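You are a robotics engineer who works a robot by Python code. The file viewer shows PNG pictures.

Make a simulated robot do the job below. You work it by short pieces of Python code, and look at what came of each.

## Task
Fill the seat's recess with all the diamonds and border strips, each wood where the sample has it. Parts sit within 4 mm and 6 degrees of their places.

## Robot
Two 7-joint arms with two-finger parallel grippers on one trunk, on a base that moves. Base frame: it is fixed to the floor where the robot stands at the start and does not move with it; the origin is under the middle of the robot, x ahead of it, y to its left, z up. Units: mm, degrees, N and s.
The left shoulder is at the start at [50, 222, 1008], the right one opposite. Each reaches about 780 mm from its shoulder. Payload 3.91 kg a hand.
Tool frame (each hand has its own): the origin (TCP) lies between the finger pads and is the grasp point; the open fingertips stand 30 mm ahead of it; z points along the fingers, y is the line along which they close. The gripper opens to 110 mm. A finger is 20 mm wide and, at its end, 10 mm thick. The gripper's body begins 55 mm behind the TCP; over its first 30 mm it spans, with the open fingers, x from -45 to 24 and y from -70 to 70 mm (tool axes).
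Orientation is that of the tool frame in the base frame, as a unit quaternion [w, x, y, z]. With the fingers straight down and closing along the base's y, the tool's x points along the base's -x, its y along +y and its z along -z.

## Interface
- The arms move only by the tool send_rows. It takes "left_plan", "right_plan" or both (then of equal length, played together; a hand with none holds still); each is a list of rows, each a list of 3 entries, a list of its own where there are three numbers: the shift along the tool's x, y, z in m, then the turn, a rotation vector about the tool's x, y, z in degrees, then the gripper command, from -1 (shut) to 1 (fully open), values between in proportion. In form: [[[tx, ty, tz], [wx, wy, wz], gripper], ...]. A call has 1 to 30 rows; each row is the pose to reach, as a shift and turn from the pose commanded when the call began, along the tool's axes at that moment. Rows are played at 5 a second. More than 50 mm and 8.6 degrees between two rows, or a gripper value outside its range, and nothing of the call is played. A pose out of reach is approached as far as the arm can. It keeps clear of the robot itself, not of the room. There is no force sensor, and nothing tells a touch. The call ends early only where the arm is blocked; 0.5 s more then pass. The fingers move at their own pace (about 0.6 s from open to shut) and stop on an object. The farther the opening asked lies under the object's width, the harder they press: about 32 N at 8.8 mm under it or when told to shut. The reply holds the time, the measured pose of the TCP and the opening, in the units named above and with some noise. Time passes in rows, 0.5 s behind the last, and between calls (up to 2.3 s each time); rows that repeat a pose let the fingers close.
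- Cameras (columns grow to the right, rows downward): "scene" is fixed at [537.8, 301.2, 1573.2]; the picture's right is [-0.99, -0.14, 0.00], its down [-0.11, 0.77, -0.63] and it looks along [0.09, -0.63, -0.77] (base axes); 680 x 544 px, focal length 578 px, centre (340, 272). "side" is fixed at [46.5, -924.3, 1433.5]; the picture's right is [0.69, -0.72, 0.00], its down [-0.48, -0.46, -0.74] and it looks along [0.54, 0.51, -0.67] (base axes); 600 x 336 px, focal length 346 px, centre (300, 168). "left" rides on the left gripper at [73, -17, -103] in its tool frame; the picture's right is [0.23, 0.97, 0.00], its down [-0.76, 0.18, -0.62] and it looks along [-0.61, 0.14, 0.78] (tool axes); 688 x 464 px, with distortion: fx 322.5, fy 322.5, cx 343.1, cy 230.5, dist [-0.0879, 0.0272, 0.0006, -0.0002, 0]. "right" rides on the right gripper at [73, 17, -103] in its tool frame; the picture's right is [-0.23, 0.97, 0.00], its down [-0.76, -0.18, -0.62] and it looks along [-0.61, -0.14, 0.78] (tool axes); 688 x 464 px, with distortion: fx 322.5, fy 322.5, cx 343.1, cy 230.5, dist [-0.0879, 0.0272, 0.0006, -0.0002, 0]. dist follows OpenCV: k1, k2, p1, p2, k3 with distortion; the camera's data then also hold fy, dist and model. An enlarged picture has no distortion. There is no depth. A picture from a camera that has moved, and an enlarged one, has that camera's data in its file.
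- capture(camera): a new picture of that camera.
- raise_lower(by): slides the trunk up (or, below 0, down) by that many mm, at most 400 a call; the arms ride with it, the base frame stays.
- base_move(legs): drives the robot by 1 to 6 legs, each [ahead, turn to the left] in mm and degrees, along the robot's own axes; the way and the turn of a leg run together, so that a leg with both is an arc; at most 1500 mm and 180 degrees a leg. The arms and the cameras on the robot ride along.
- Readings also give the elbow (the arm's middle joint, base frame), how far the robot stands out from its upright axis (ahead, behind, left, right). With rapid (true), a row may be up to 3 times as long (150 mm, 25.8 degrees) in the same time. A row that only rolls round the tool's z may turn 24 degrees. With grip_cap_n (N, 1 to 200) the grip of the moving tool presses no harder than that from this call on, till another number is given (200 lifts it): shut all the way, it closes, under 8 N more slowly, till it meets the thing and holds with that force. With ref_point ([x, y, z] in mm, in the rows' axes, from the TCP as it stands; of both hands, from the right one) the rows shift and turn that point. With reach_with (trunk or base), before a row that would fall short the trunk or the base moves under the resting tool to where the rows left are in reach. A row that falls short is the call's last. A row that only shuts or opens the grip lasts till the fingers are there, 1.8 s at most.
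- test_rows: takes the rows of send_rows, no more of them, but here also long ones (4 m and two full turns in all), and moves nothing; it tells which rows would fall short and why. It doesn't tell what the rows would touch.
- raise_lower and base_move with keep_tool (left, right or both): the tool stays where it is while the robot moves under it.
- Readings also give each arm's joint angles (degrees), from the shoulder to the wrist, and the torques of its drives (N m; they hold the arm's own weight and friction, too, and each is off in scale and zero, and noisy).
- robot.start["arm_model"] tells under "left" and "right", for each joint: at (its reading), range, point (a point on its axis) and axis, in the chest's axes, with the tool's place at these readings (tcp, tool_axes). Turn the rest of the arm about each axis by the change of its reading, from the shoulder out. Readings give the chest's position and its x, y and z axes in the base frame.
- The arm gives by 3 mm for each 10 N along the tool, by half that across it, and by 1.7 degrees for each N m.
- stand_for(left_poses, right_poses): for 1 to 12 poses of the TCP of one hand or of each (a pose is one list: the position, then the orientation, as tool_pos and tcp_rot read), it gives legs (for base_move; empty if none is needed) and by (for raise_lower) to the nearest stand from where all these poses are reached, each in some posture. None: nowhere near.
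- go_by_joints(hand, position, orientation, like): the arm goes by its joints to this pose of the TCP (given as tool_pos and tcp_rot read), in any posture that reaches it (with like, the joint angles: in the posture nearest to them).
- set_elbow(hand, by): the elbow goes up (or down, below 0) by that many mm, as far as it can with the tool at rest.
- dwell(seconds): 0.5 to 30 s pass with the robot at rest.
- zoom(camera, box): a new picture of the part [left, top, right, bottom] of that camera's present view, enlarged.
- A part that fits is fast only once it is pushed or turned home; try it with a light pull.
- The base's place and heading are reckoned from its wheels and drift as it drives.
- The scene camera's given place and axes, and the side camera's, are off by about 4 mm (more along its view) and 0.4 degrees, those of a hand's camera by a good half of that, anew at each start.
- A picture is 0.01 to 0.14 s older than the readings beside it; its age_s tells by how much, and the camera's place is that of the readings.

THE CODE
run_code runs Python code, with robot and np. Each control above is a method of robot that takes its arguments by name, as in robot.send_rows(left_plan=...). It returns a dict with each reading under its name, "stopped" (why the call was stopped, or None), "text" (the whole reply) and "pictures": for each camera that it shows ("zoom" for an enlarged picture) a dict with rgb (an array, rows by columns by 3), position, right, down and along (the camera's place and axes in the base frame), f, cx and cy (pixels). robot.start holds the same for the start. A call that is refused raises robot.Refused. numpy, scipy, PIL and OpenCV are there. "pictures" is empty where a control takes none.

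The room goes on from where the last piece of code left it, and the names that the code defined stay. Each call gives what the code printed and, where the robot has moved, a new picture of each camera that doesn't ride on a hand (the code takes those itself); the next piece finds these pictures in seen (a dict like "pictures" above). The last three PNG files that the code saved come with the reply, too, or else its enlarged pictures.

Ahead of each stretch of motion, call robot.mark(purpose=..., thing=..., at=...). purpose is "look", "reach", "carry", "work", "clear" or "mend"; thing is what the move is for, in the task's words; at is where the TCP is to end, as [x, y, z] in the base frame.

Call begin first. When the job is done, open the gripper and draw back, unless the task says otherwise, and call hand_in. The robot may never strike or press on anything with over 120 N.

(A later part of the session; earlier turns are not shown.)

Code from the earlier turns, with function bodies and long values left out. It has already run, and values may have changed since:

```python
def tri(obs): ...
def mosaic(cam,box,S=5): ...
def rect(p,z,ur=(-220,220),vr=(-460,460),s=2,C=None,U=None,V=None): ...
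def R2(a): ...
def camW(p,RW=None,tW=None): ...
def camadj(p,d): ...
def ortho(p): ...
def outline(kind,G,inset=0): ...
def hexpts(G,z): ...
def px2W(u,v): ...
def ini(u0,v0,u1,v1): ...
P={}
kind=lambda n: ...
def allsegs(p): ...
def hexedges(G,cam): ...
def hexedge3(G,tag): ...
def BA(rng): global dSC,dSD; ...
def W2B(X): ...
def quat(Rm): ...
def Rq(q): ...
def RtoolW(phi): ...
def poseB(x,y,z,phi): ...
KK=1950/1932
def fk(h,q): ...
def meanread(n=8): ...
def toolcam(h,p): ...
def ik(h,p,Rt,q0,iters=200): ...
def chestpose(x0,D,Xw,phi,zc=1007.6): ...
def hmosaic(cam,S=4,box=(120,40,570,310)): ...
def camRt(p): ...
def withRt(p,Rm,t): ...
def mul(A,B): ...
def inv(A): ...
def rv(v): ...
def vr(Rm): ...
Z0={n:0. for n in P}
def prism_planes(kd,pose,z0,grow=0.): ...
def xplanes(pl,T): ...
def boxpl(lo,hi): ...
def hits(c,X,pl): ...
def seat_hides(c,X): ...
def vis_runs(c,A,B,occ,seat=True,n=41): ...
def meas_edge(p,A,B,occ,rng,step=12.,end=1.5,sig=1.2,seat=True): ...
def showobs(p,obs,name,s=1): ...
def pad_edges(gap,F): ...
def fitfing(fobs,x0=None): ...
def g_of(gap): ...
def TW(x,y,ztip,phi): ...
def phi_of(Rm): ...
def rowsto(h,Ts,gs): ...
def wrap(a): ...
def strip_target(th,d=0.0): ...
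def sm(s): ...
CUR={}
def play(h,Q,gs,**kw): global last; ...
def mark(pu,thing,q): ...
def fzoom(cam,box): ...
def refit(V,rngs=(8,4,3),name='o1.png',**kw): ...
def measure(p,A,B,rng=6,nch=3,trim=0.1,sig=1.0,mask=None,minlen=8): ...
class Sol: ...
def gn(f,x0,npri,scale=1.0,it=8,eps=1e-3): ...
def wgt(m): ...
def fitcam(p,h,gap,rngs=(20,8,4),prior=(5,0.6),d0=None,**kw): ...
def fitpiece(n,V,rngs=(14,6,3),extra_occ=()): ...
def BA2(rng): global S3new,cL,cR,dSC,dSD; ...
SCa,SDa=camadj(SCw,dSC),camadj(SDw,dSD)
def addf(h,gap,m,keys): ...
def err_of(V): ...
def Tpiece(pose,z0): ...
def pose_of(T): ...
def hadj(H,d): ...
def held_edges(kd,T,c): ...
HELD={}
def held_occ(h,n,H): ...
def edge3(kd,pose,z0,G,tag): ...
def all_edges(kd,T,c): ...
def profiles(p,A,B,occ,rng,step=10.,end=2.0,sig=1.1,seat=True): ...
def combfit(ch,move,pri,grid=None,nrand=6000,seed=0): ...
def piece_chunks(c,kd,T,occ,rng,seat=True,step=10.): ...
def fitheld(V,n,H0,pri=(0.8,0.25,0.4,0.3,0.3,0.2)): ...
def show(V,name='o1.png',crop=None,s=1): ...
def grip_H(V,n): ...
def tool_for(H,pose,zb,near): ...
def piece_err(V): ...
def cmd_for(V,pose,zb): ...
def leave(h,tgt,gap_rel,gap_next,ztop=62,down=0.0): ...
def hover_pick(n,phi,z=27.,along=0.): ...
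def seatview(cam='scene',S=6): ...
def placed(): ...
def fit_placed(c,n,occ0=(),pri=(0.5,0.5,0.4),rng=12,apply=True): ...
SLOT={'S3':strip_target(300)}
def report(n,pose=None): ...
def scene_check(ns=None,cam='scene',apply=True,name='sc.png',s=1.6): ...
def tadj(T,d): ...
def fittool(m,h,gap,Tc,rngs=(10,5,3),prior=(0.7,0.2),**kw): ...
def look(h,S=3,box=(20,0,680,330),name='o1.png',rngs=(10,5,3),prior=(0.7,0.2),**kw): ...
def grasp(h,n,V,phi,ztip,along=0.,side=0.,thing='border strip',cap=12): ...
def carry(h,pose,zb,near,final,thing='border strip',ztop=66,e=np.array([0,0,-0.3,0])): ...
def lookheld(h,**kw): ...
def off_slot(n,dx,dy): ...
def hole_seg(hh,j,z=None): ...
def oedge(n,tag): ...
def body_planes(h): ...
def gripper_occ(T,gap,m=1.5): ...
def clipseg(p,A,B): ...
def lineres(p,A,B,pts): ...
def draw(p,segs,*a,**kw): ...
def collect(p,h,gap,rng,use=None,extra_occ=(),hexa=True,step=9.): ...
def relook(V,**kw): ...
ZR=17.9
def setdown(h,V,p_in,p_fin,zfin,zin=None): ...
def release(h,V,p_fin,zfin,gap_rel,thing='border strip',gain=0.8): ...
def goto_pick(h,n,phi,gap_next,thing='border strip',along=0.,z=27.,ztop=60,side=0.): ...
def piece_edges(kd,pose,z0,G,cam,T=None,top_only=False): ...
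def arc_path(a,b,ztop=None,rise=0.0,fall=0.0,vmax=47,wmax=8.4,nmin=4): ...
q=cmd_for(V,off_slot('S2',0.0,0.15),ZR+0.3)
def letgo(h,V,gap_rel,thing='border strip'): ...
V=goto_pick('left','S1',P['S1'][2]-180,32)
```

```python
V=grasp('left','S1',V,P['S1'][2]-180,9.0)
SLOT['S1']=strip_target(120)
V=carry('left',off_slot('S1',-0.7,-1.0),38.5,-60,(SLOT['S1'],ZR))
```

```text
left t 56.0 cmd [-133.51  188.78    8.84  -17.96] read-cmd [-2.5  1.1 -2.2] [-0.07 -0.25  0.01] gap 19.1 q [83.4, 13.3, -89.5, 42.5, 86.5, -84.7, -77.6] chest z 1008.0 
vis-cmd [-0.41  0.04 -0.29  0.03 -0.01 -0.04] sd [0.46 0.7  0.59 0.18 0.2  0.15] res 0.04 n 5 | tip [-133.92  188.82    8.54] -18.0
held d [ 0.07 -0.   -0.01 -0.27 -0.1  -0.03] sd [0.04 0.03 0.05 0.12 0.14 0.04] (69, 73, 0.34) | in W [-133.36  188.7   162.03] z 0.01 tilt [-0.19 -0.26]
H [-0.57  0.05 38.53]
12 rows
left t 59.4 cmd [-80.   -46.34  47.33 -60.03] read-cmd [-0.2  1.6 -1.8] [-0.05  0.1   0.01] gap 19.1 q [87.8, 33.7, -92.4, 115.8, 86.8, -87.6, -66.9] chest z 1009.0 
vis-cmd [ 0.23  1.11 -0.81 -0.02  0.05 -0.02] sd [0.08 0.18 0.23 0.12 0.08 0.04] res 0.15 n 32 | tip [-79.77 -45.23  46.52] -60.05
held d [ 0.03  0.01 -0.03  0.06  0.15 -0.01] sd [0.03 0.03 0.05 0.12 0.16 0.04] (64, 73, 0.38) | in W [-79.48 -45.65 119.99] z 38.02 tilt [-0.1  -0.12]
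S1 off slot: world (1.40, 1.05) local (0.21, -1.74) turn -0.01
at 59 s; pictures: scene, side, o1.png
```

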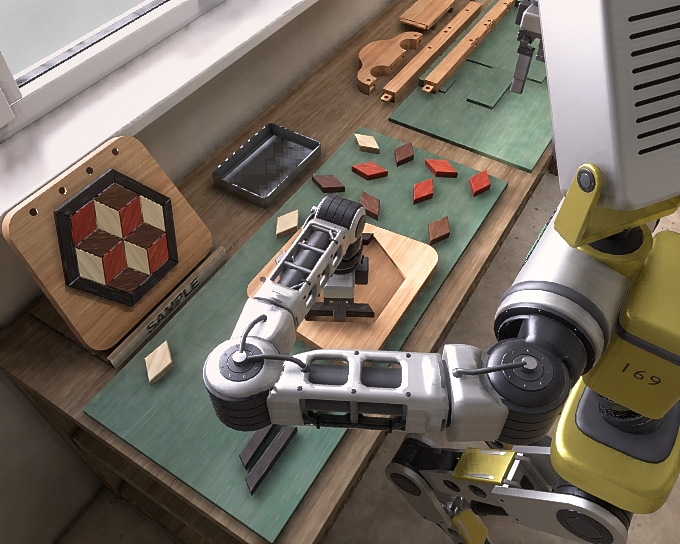

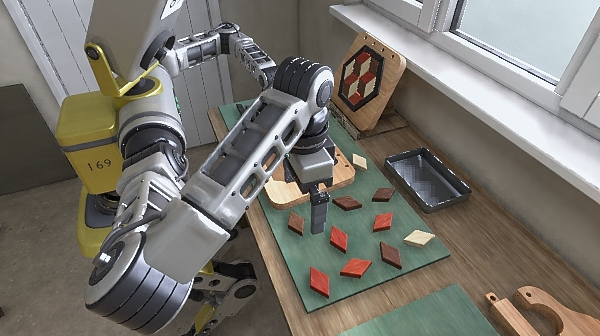

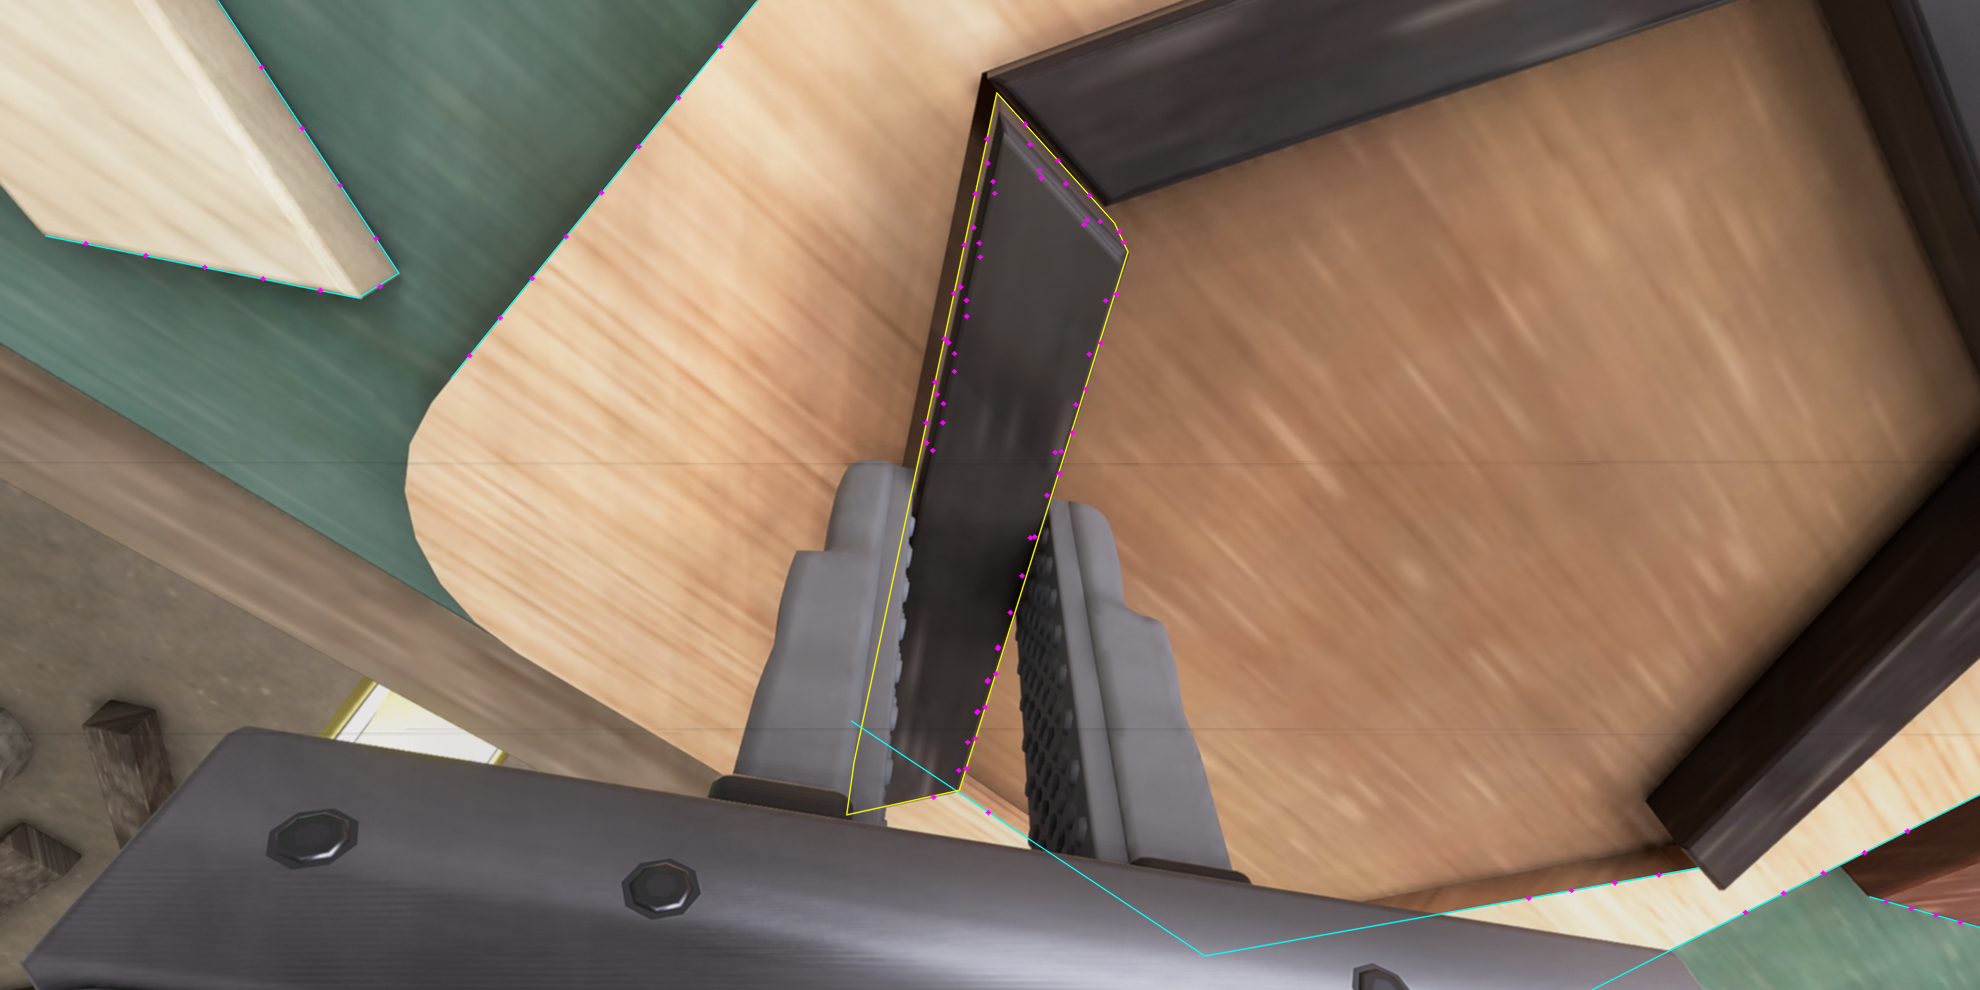

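```python
o=fit_placed(V['cam'],'S2',occ0=gripper_occ(V['T'],V['gap'])+held_occ('left',*HELD['left']),rng=14); print(report('S2'),o[0].round(2),o[1].round(2),o[3])
V=setdown('left',V,off_slot('S1',-0.4,-0.9),off_slot('S1',0.0,-0.1),ZR+0.3)
```

```text
S2 off slot: world (0.16, -0.04) local (0.05, -0.16) turn -0.15 [ 0.24 -0.32  0.  ] [0.06 0.09 0.06] (30, 32, 0.66)
left t 60.8 cmd [-81.32 -47.34  27.52 -60.02] read-cmd [-0.6  0.3 -2.7] [0.   0.   0.11] gap 19.1 q [85.6, 34.0, -93.9, 115.9, 83.9, -85.9, -66.8] chest z 1009.0 
vis-cmd [ 0.28  0.76 -0.53  0.   -0.03  0.03] sd [0.06 0.23 0.24 0.17 0.09 0.04] res 0.13 n 21 | tip [-81.04 -46.58  26.99] -60.0
held d [-0.47  0.08 -0.01 -0.58  0.21  0.06] sd [0.05 0.03 0.05 0.14 0.15 0.05] (58, 69, 0.7) | in W [-80.37 -47.27 119.99] z 18.49 tilt [-0.58 -0.62]
S1 off slot: world (0.52, -0.57) local (-0.75, -0.17) turn -0.01
at 61 s; pictures: scene, side, o1.png
```

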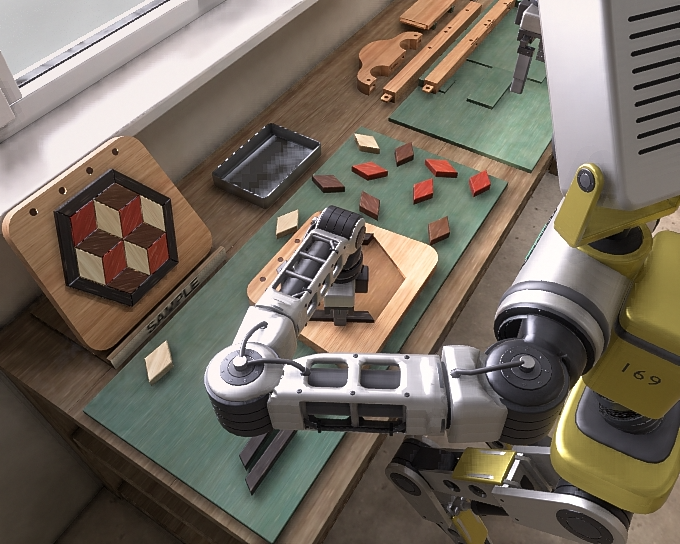

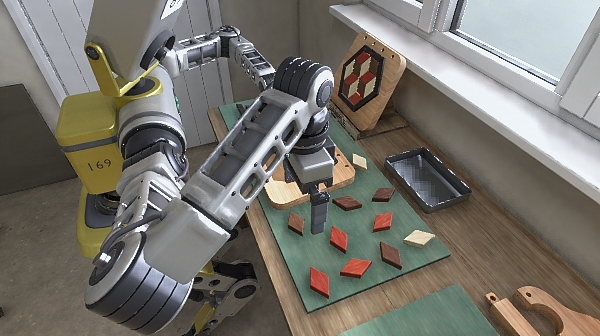

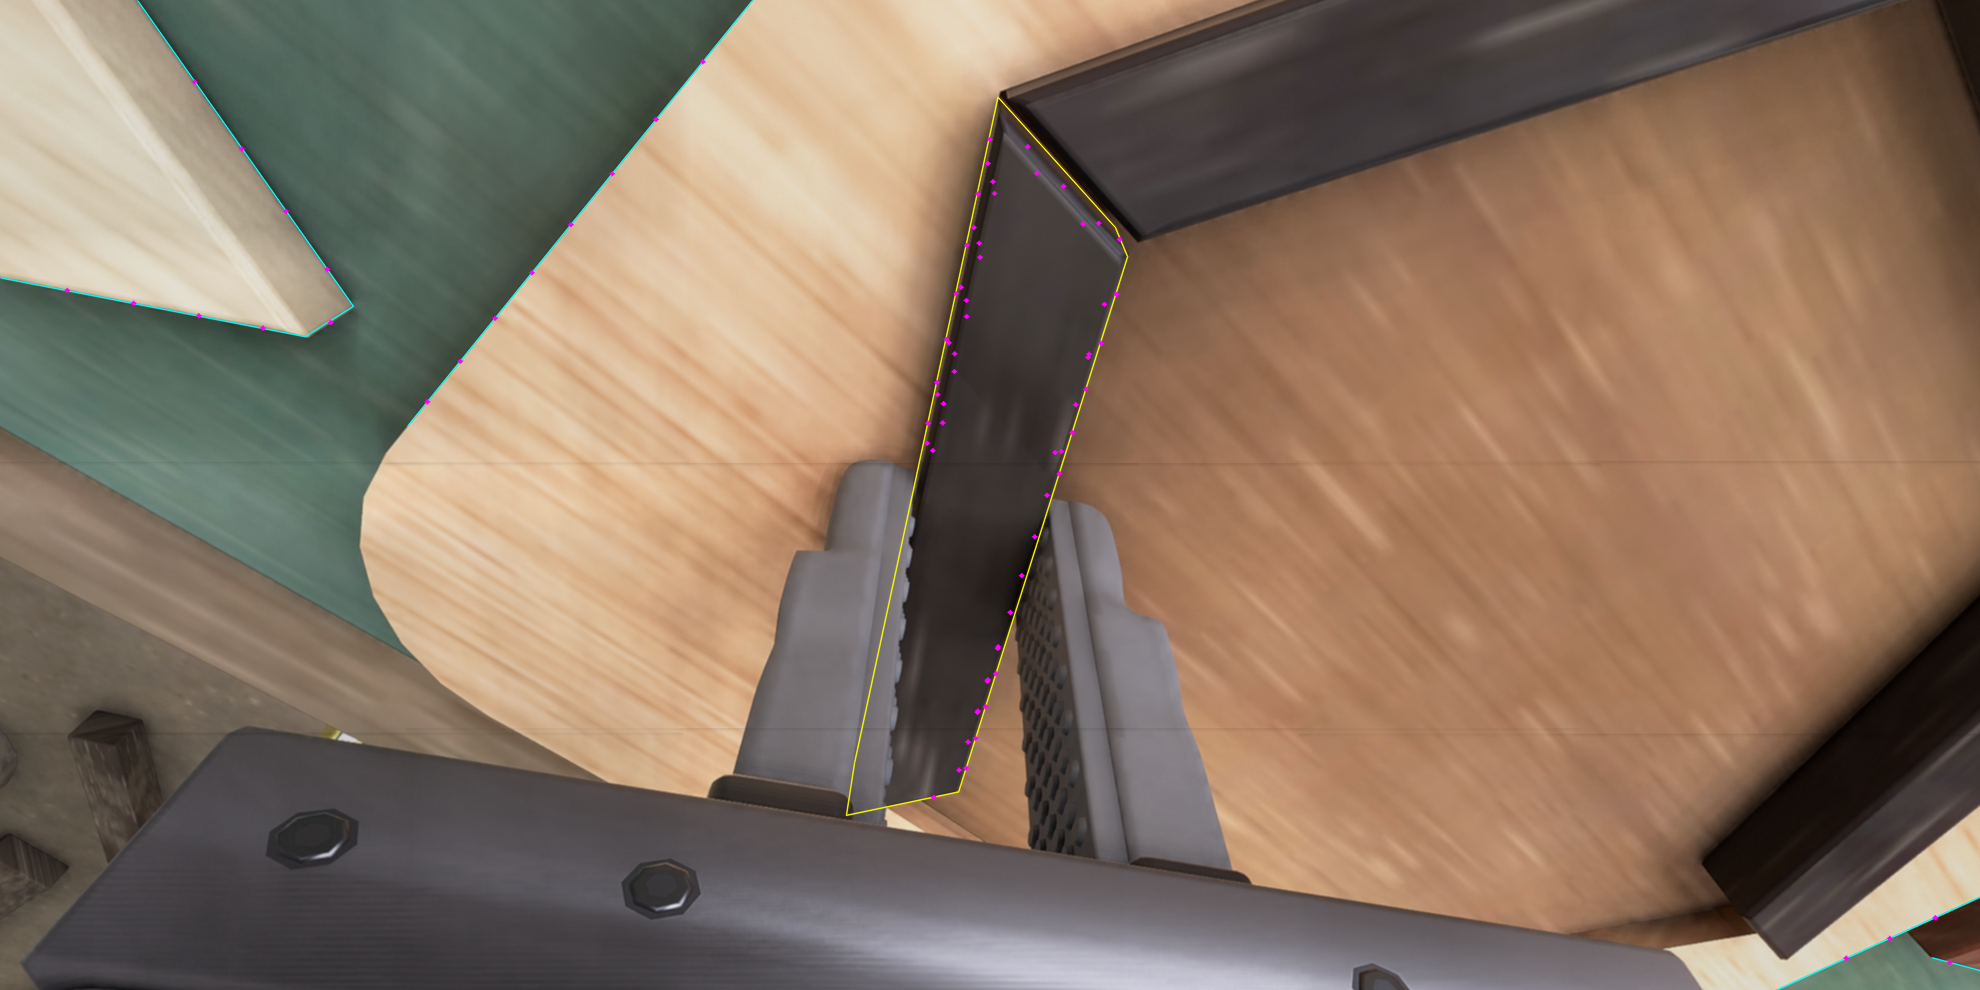

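```python
def lookheld(h,upd=True,**kw):
    n,H=HELD[h]; V=look(h,name=None,extra_occ=held_occ(h,n,H),**kw)
    fitheld(V,n,H,pri=(0.4,0.2,0.05,0.2,0.4,0.15))
    if not upd: V['H']=H
    show(V)
    if n in SLOT: print(report(n,pose_of(mul(V['T'],V['H']))),'z',mul(V['T'],V['H'])[1][2].round(2))
    return V
def setdown(h,V,p_in,p_fin,zfin):
    n=V['n']; z_now=mul(V['T'],V['H'])[1][2]
    q0=cmd_for(V,p_in,z_now-1.0); q1=cmd_for(V,p_in,(z_now+zfin)/2); q2=cmd_for(V,p_in,zfin+2.0); q3=cmd_for(V,(p_in+p_fin)/2,zfin+0.6); q4=cmd_for(V,p_fin,zfin)
    HELD[h]=(n,V['H']); play(h,[q0,q1,q2,q3,q4],-1)
    return lookheld(h,upd=False)
V['H']=HELD['left'][1]; print(report('S1',pose_of(mul(V['T'],V['H']))))
release('left',V,off_slot('S1',0.15,0.0),ZR,29,gain=1.0)
V=goto_pick('left','S5',P['S5'][2]-180,24.5,along=15,side=1.0,z=24)
c=scene_check()
```

```text
S1 off slot: world (0.14, -0.29) local (-0.32, 0.03) turn 0.05
left t 61.7 cmd [-81.53 -46.92  26.94 -60.07] read-cmd [-0.3  0.8 -1.4] [-0.05  0.1   0.16] gap 29.0 q [85.5, 34.0, -93.9, 115.6, 84.0, -85.9, -67.0] chest z 1009.1 
left t 64.8 cmd [-304.43  -52.08   24.      2.84] read-cmd [-1.1  1.1 -2.4] [-0.02 -0.26  0.03] gap 25.3 q [83.3, 75.4, -92.0, 120.7, 84.3, -83.4, -40.5] chest z 1008.8 
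vis-cmd [ 0.52  1.02 -0.56 -0.11 -0.1   0.11] sd [0.11 0.04 0.14 0.05 0.15 0.03] res 0.25 n 33 | tip [-303.91  -51.06   23.44] 2.95
S5 [-319.2   -53.79  182.82] res 0.24 12 [0.08 0.03 0.06]
moved by [ 0.16  0.03 -0.02]
seat edges px [('back', -0.1), ('front', -0.3), ('L', -0.0), ('R', -0.1), (4, 0.1), (5, 0.2)]
S1 off slot: world (0.01, 0.45) local (0.38, -0.24) turn -0.02 | d [ 0.09  0.32 -0.02] (67, 67, 0.45)
S2 off slot: world (0.20, 0.45) local (0.49, 0.05) turn -0.11 | d [0.04 0.49 0.04] (78, 84, 0.53)
S3 off slot: world (0.04, 0.16) local (-0.12, 0.11) turn 0.01 | d [ 0.   -0.02  0.01] (71, 73, 0.35)
S4 off slot: world (-0.05, -0.18) local (-0.05, -0.18) turn -0.09 | d [-0.29  0.01  0.  ] (69, 69, 0.52)
at 65 s; pictures: scene, side, o1.png, sc.png
```

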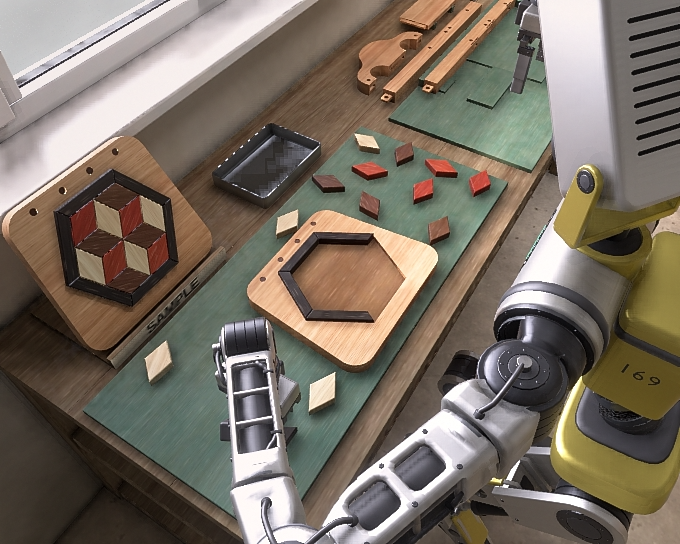

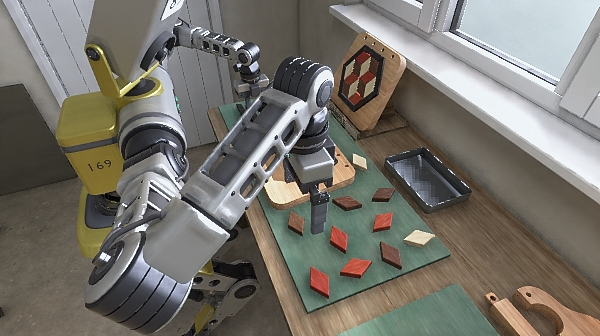

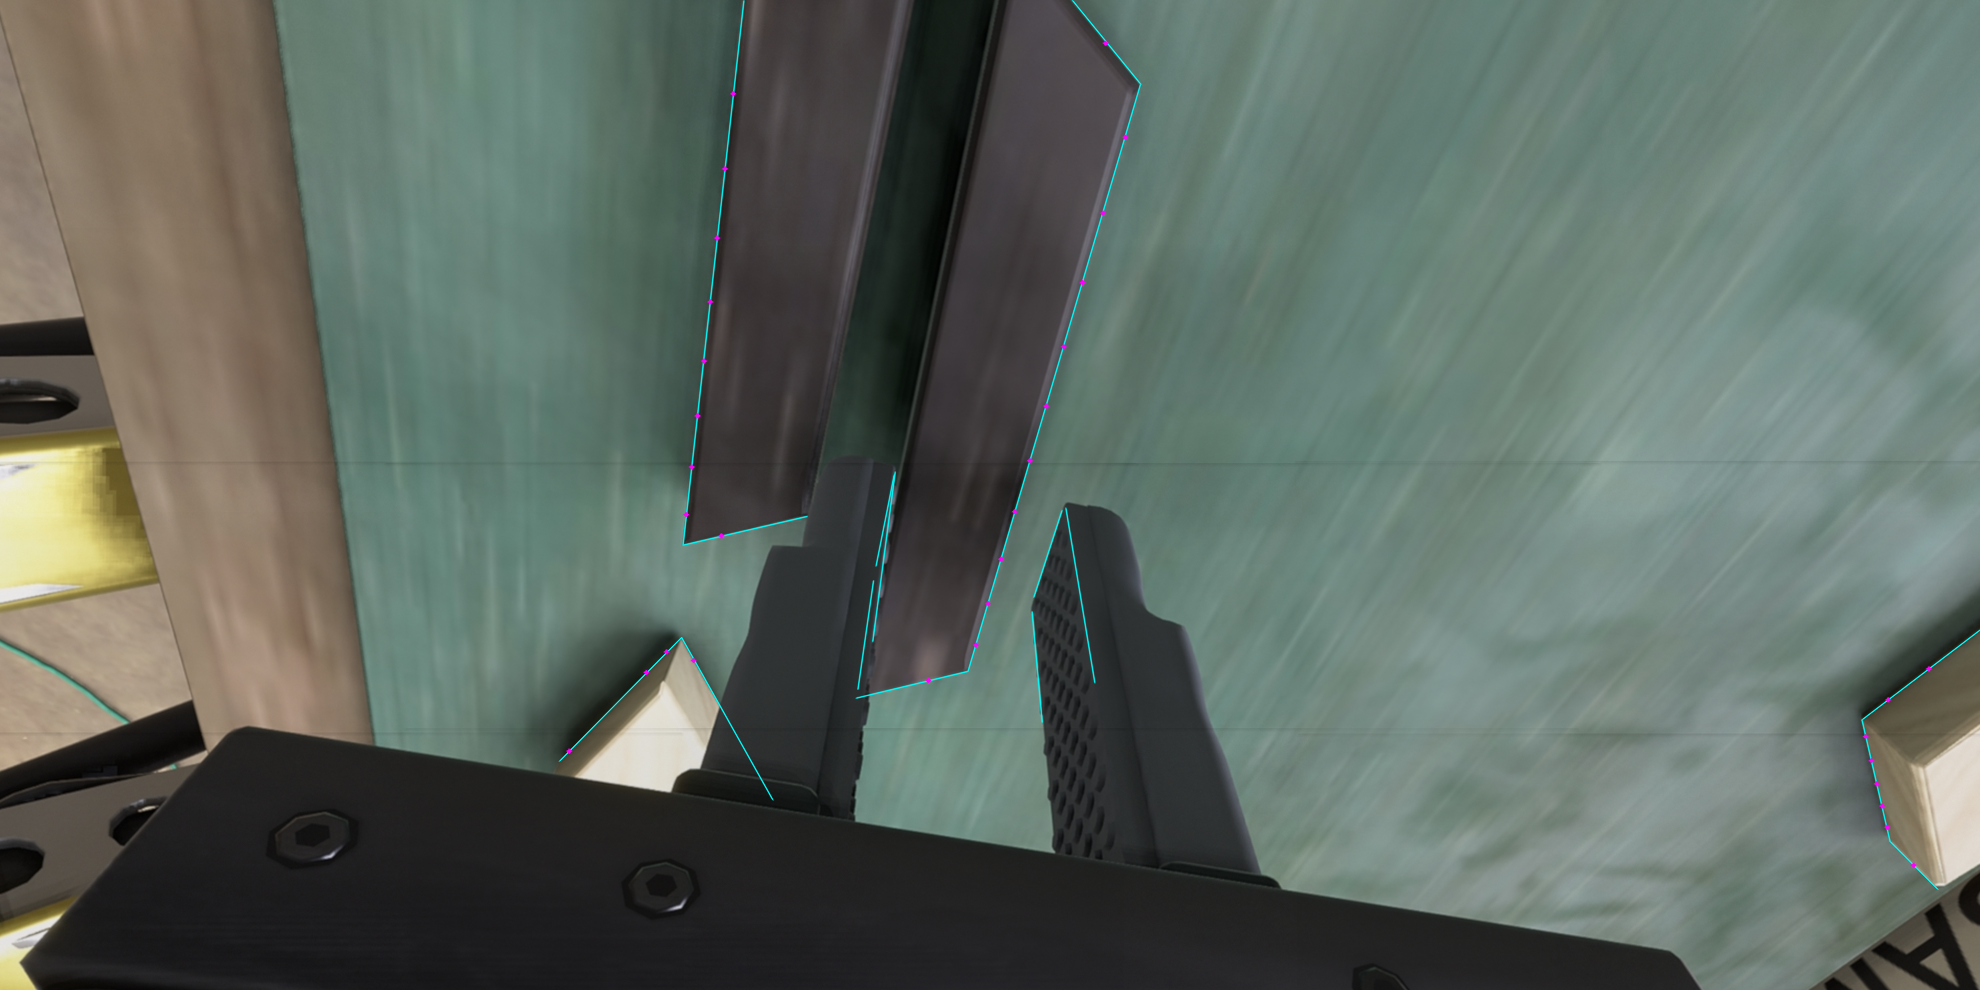

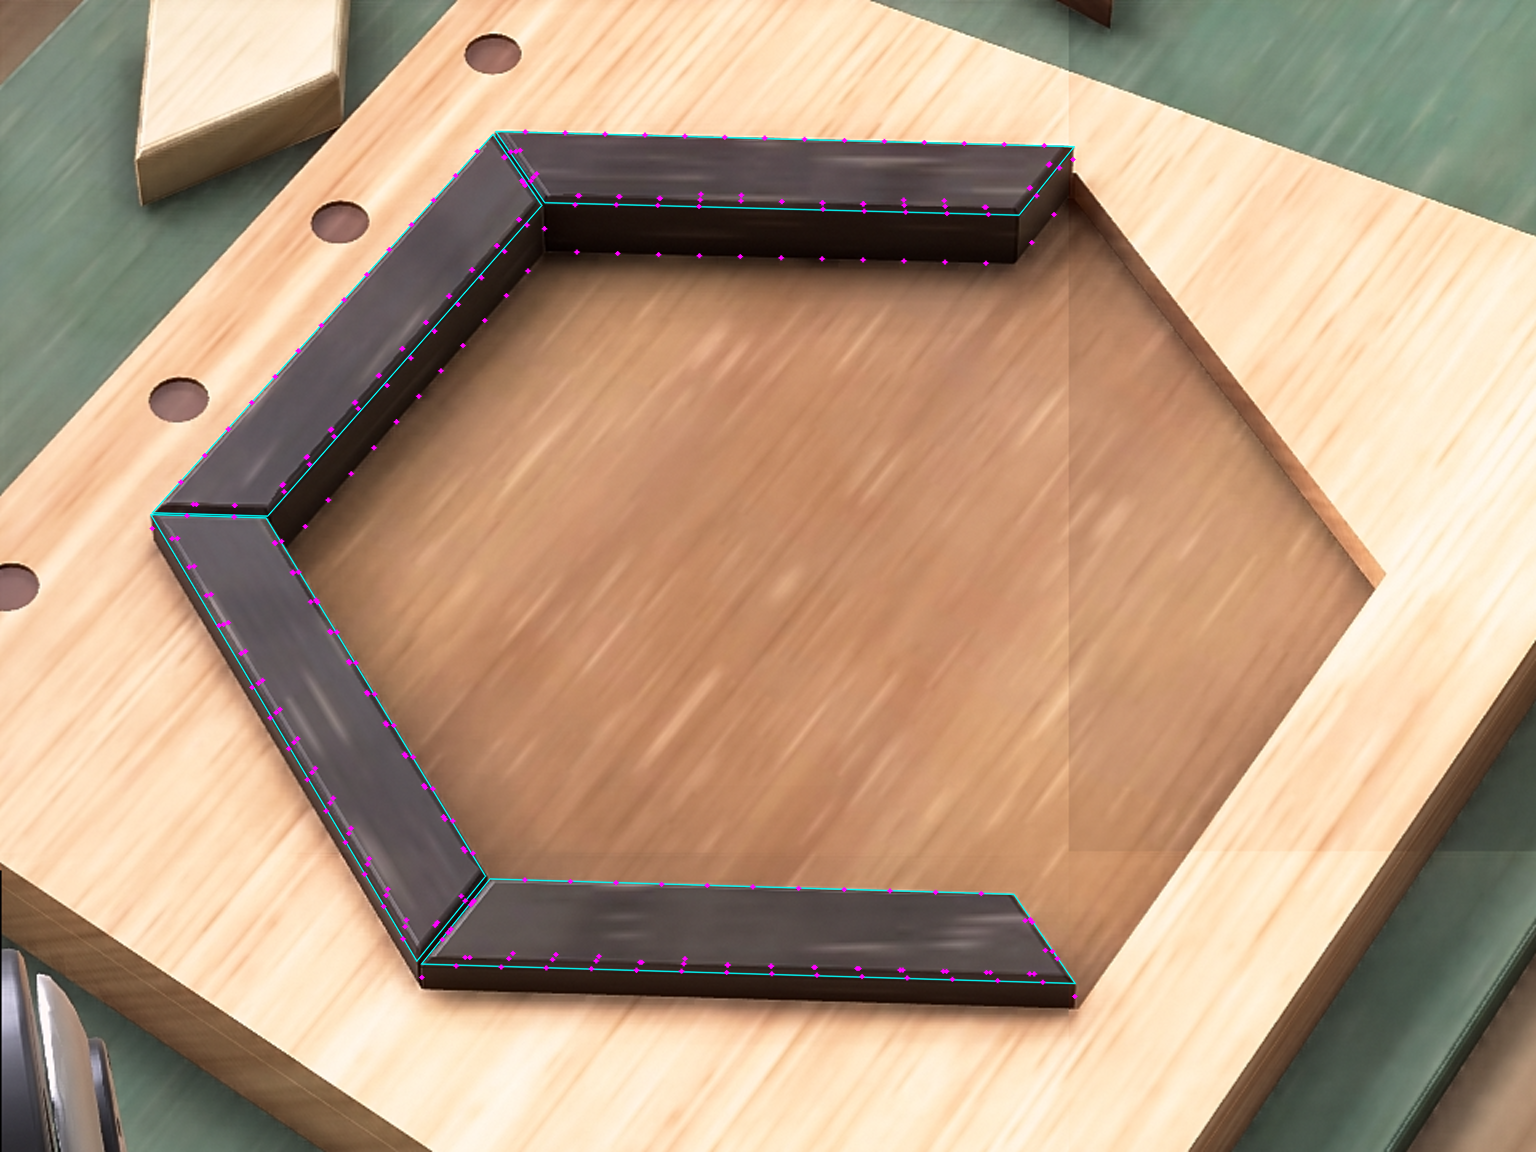

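```python
V=grasp('left','S5',V,P['S5'][2]-180,9.0,along=15,side=1.4)
old=P['S6'].copy(); fitpiece('S6',V,rngs=(6,3),extra_occ=held_occ('left',*HELD['left'])); print('S6 moved',(P['S6']-old).round(2))
SLOT['S5']=strip_target(180)
V=carry('left',off_slot('S5',-0.5,-0.9),38.5,0,(SLOT['S5'],ZR),e=np.array([0.2,0.6,-0.6,0]))
```

```text
left t 66.8 cmd [-304.8   -52.67    9.56    2.71] read-cmd [-1.  -1.4 -1.5] [-0.02 -0.26  0.16] gap 19.0 q [81.4, 75.4, -93.0, 120.5, 82.4, -81.3, -40.4] chest z 1008.8 
vis-cmd [ 0.09 -0.23 -0.61 -0.2   0.02  0.19] sd [0.25 0.06 0.36 0.11 0.18 0.06] res 0.22 n 17 | tip [-304.71  -52.9     8.95] 2.89
held d [ 0.22  0.07 -0.04  0.1   0.26 -0.18] sd [0.06 0.03 0.05 0.12 0.22 0.05] (62, 68, 0.51) | in W [-319.48  -53.68 -176.92] z 0.11 tilt [0.27 0.31]
H [14.78 -0.   38.85]
S6 [-343.45  -85.98  180.14] res 0.28 10 [0.09 0.04 0.08]
S6 moved [ 0.06  0.02 -0.09]
13 rows
left t 69.7 cmd [ 15.08 -93.15  47.95  -0.18] read-cmd [-0.3  0.1 -1.6] [ 0.25 -0.03  0.  ] gap 19.0 q [87.8, 15.2, -92.4, 113.5, 86.6, -88.1, 9.3] chest z 1008.7 
vis-cmd [ 0.12 -0.   -0.54  0.11 -0.09 -0.03] sd [0.18 0.1  0.31 0.09 0.08 0.04] res 0.14 n 38 | tip [ 15.21 -93.15  47.42] -0.22
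held d [ 0.06 -0.02 -0.03 -0.03  0.96 -0.02] sd [0.07 0.04 0.05 0.12 0.26 0.05] (58, 65, 0.37) | in W [  0.18 -93.1  179.99] z 38.82 tilt [ 1.13 -0.05]
S5 off slot: world (0.18, 0.30) local (-0.18, -0.30) turn -0.01 z 38.82
at 70 s; pictures: scene, side, o1.png
```

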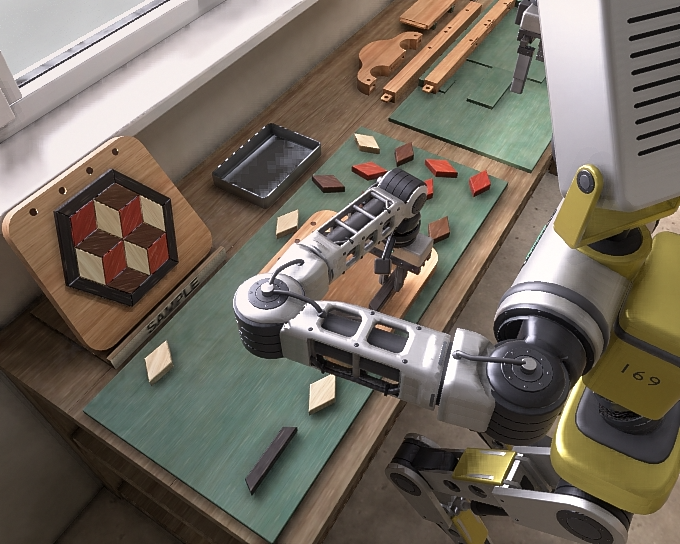

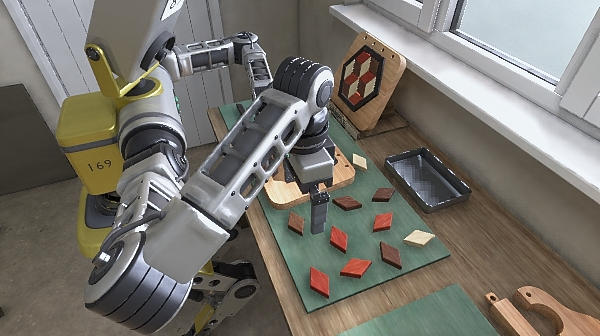

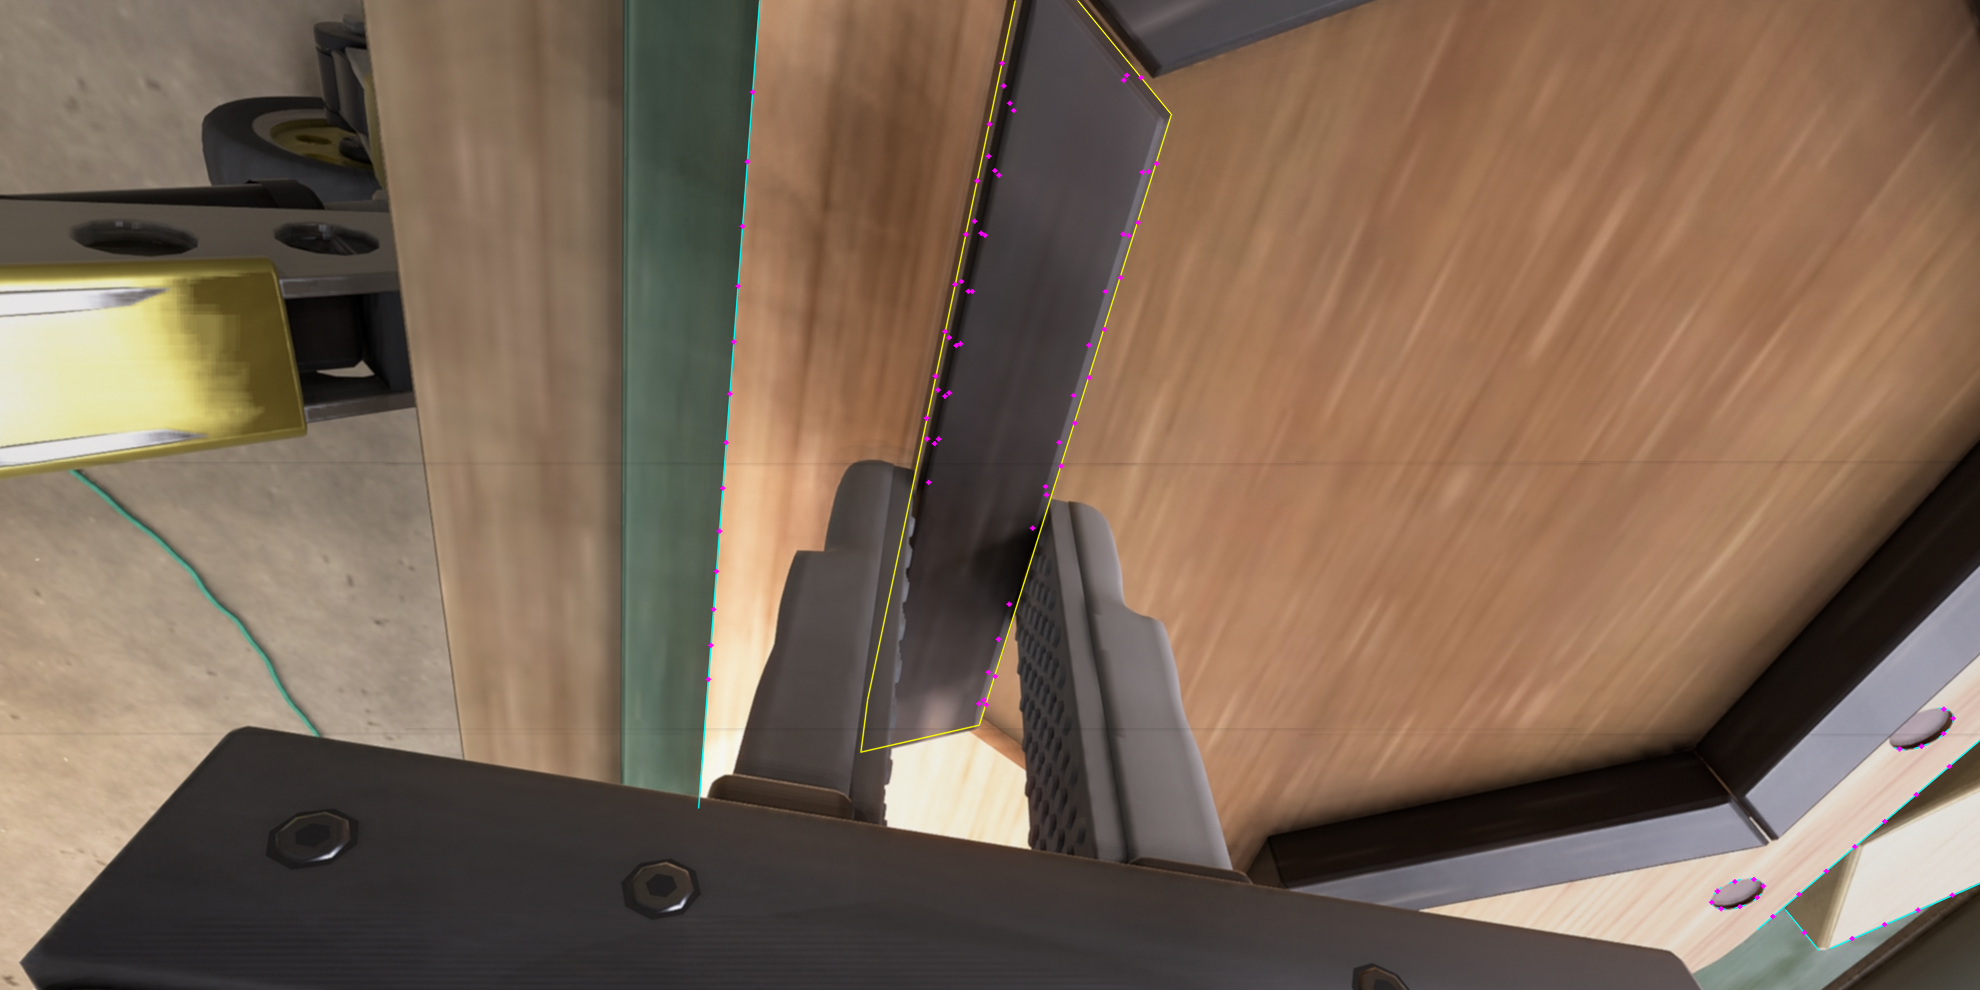

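```python
V['H']=HELD['left'][1]
V=setdown('left',V,off_slot('S5',-0.2,-0.7),off_slot('S5',0.35,-0.05),ZR+0.4)
```

```text
left t 71.0 cmd [ 14.31 -93.39  27.69  -0.15] read-cmd [-0.2  1.  -1. ] [ 0.25 -0.03 -0.03] gap 19.0 q [85.9, 15.2, -94.3, 113.0, 83.9, -86.6, 8.9] chest z 1008.7 
vis-cmd [ 0.26  1.14  0.31  0.26 -0.02 -0.13] sd [0.2  0.08 0.34 0.08 0.15 0.05] res 0.05 n 19 | tip [ 14.57 -92.25  28.  ] -0.28
held d [ 0.15 -0.06 -0.03  0.17  1.16 -0.02] sd [0.06 0.04 0.05 0.12 0.22 0.05] (61, 65, 0.37) | in W [ -0.6  -92.24 179.93] z 19.47 tilt [1.4  0.01]
S5 off slot: world (-0.21, 1.26) local (0.21, -1.26) turn -0.09 z 19.14
at 71 s; pictures: scene, side, o1.png
```

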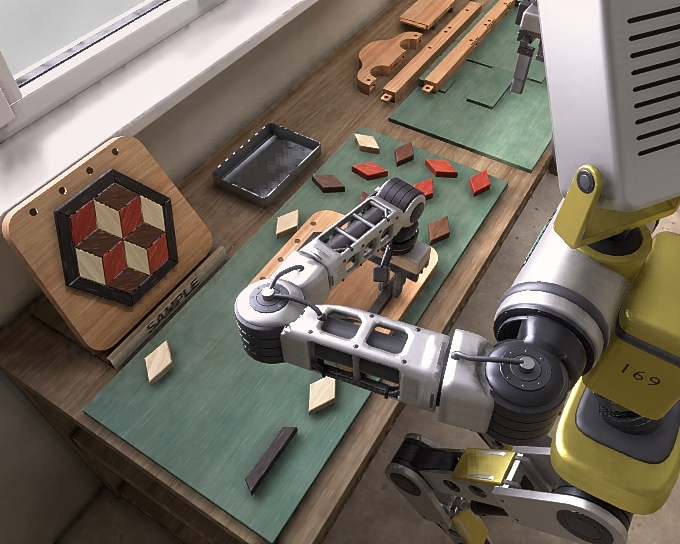

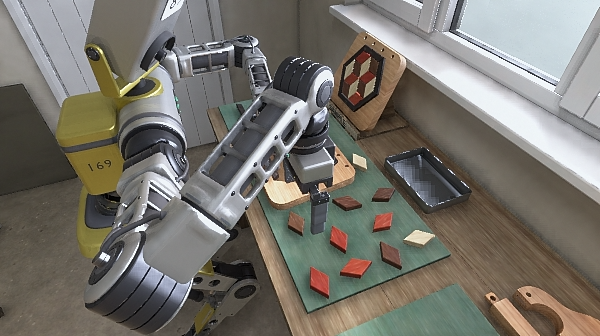

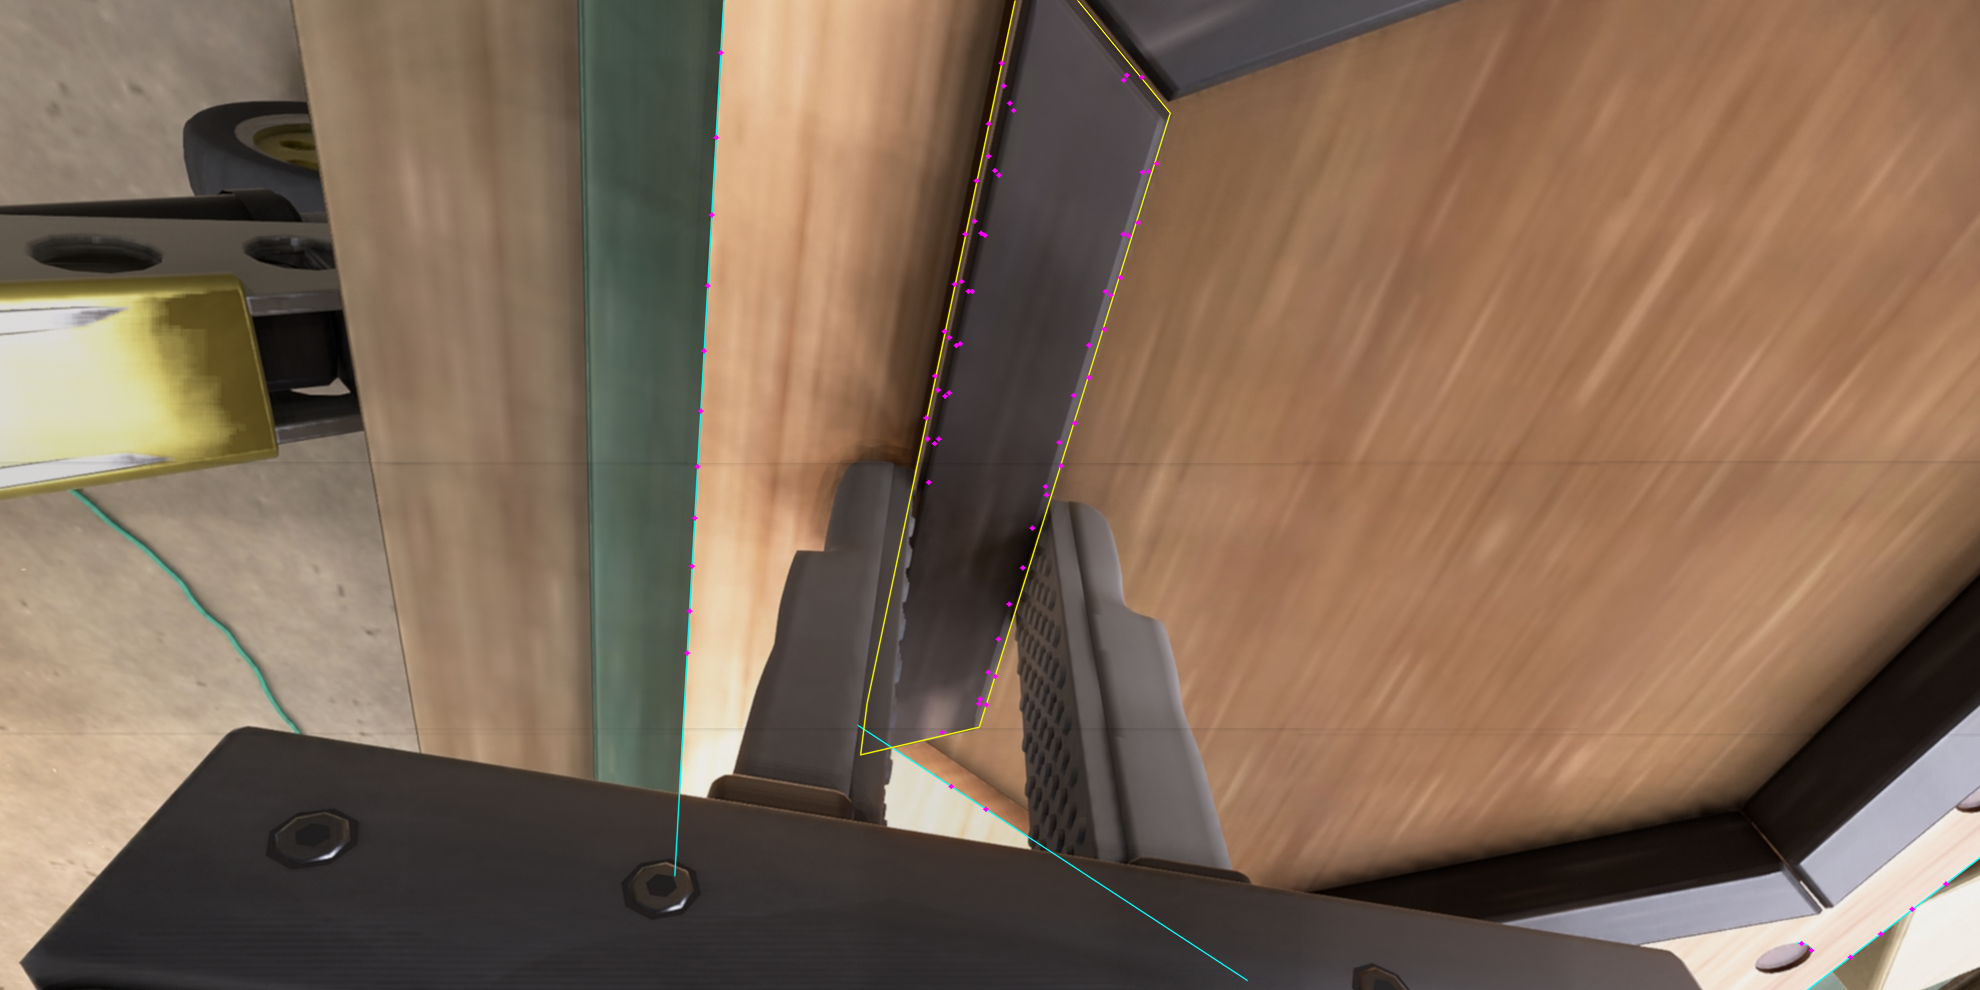

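```python
release('left',V,off_slot('S5',0.4,0.05),ZR+0.3,29,gain=1.0)
V=goto_pick('left','S6',P['S6'][2]-180,34)
c=scene_check()
```

```text
left t 71.9 cmd [ 1.412e+01 -9.464e+01  2.674e+01 -5.000e-02] read-cmd [-0.6  1.1 -1.9] [ 0.09  0.35 -0.03] gap 28.9 q [85.7, 15.1, -94.5, 112.9, 84.0, -86.8, 9.0] chest z 1008.7 
left t 75.3 cmd [-3.4345e+02 -8.5980e+01  2.7000e+01  1.4000e-01] read-cmd [ 0.4  2.3 -0.8] [ 0.22  0.13 -0.22] gap 32.9 q [83.4, 85.9, -92.5, 125.2, 84.1, -82.8, -49.5] chest z 1007.4 
vis-cmd [ 1.25  1.92  0.37 -0.01 -0.01 -0.29] sd [0.19 0.07 0.34 0.07 0.18 0.04] res 0.15 n 22 | tip [-342.2   -84.06   27.37] -0.16
S6 [-343.51  -85.99  180.17] res 0.2 14 [0.09 0.03 0.06]
moved by [-0.06 -0.01  0.03]
seat edges px [('back', -0.1), ('front', -0.3), ('L', -0.0), ('R', -0.1), (5, 0.2)]
S1 off slot: world (-0.05, 0.57) local (0.52, -0.24) turn -0.01 | d [-0.07  0.12  0.  ] (67, 67, 0.47)
S2 off slot: world (0.20, 0.46) local (0.50, 0.06) turn -0.12 | d [-0.01  0.01 -0.01] (77, 84, 0.55)
S3 off slot: world (0.04, 0.15) local (-0.11, 0.11) turn 0.01 | d [ 0. -0.  0.] (71, 73, 0.35)
S4 off slot: world (-0.12, -0.19) local (-0.12, -0.19) turn -0.10 | d [-0.08 -0.   -0.  ] (69, 69, 0.52)
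S5 off slot: world (-0.37, 0.13) local (0.37, -0.13) turn -0.06 | d [ 0.03  0.18 -0.06] (81, 84, 0.57)
at 75 s; pictures: scene, side, o1.png, sc.png
```

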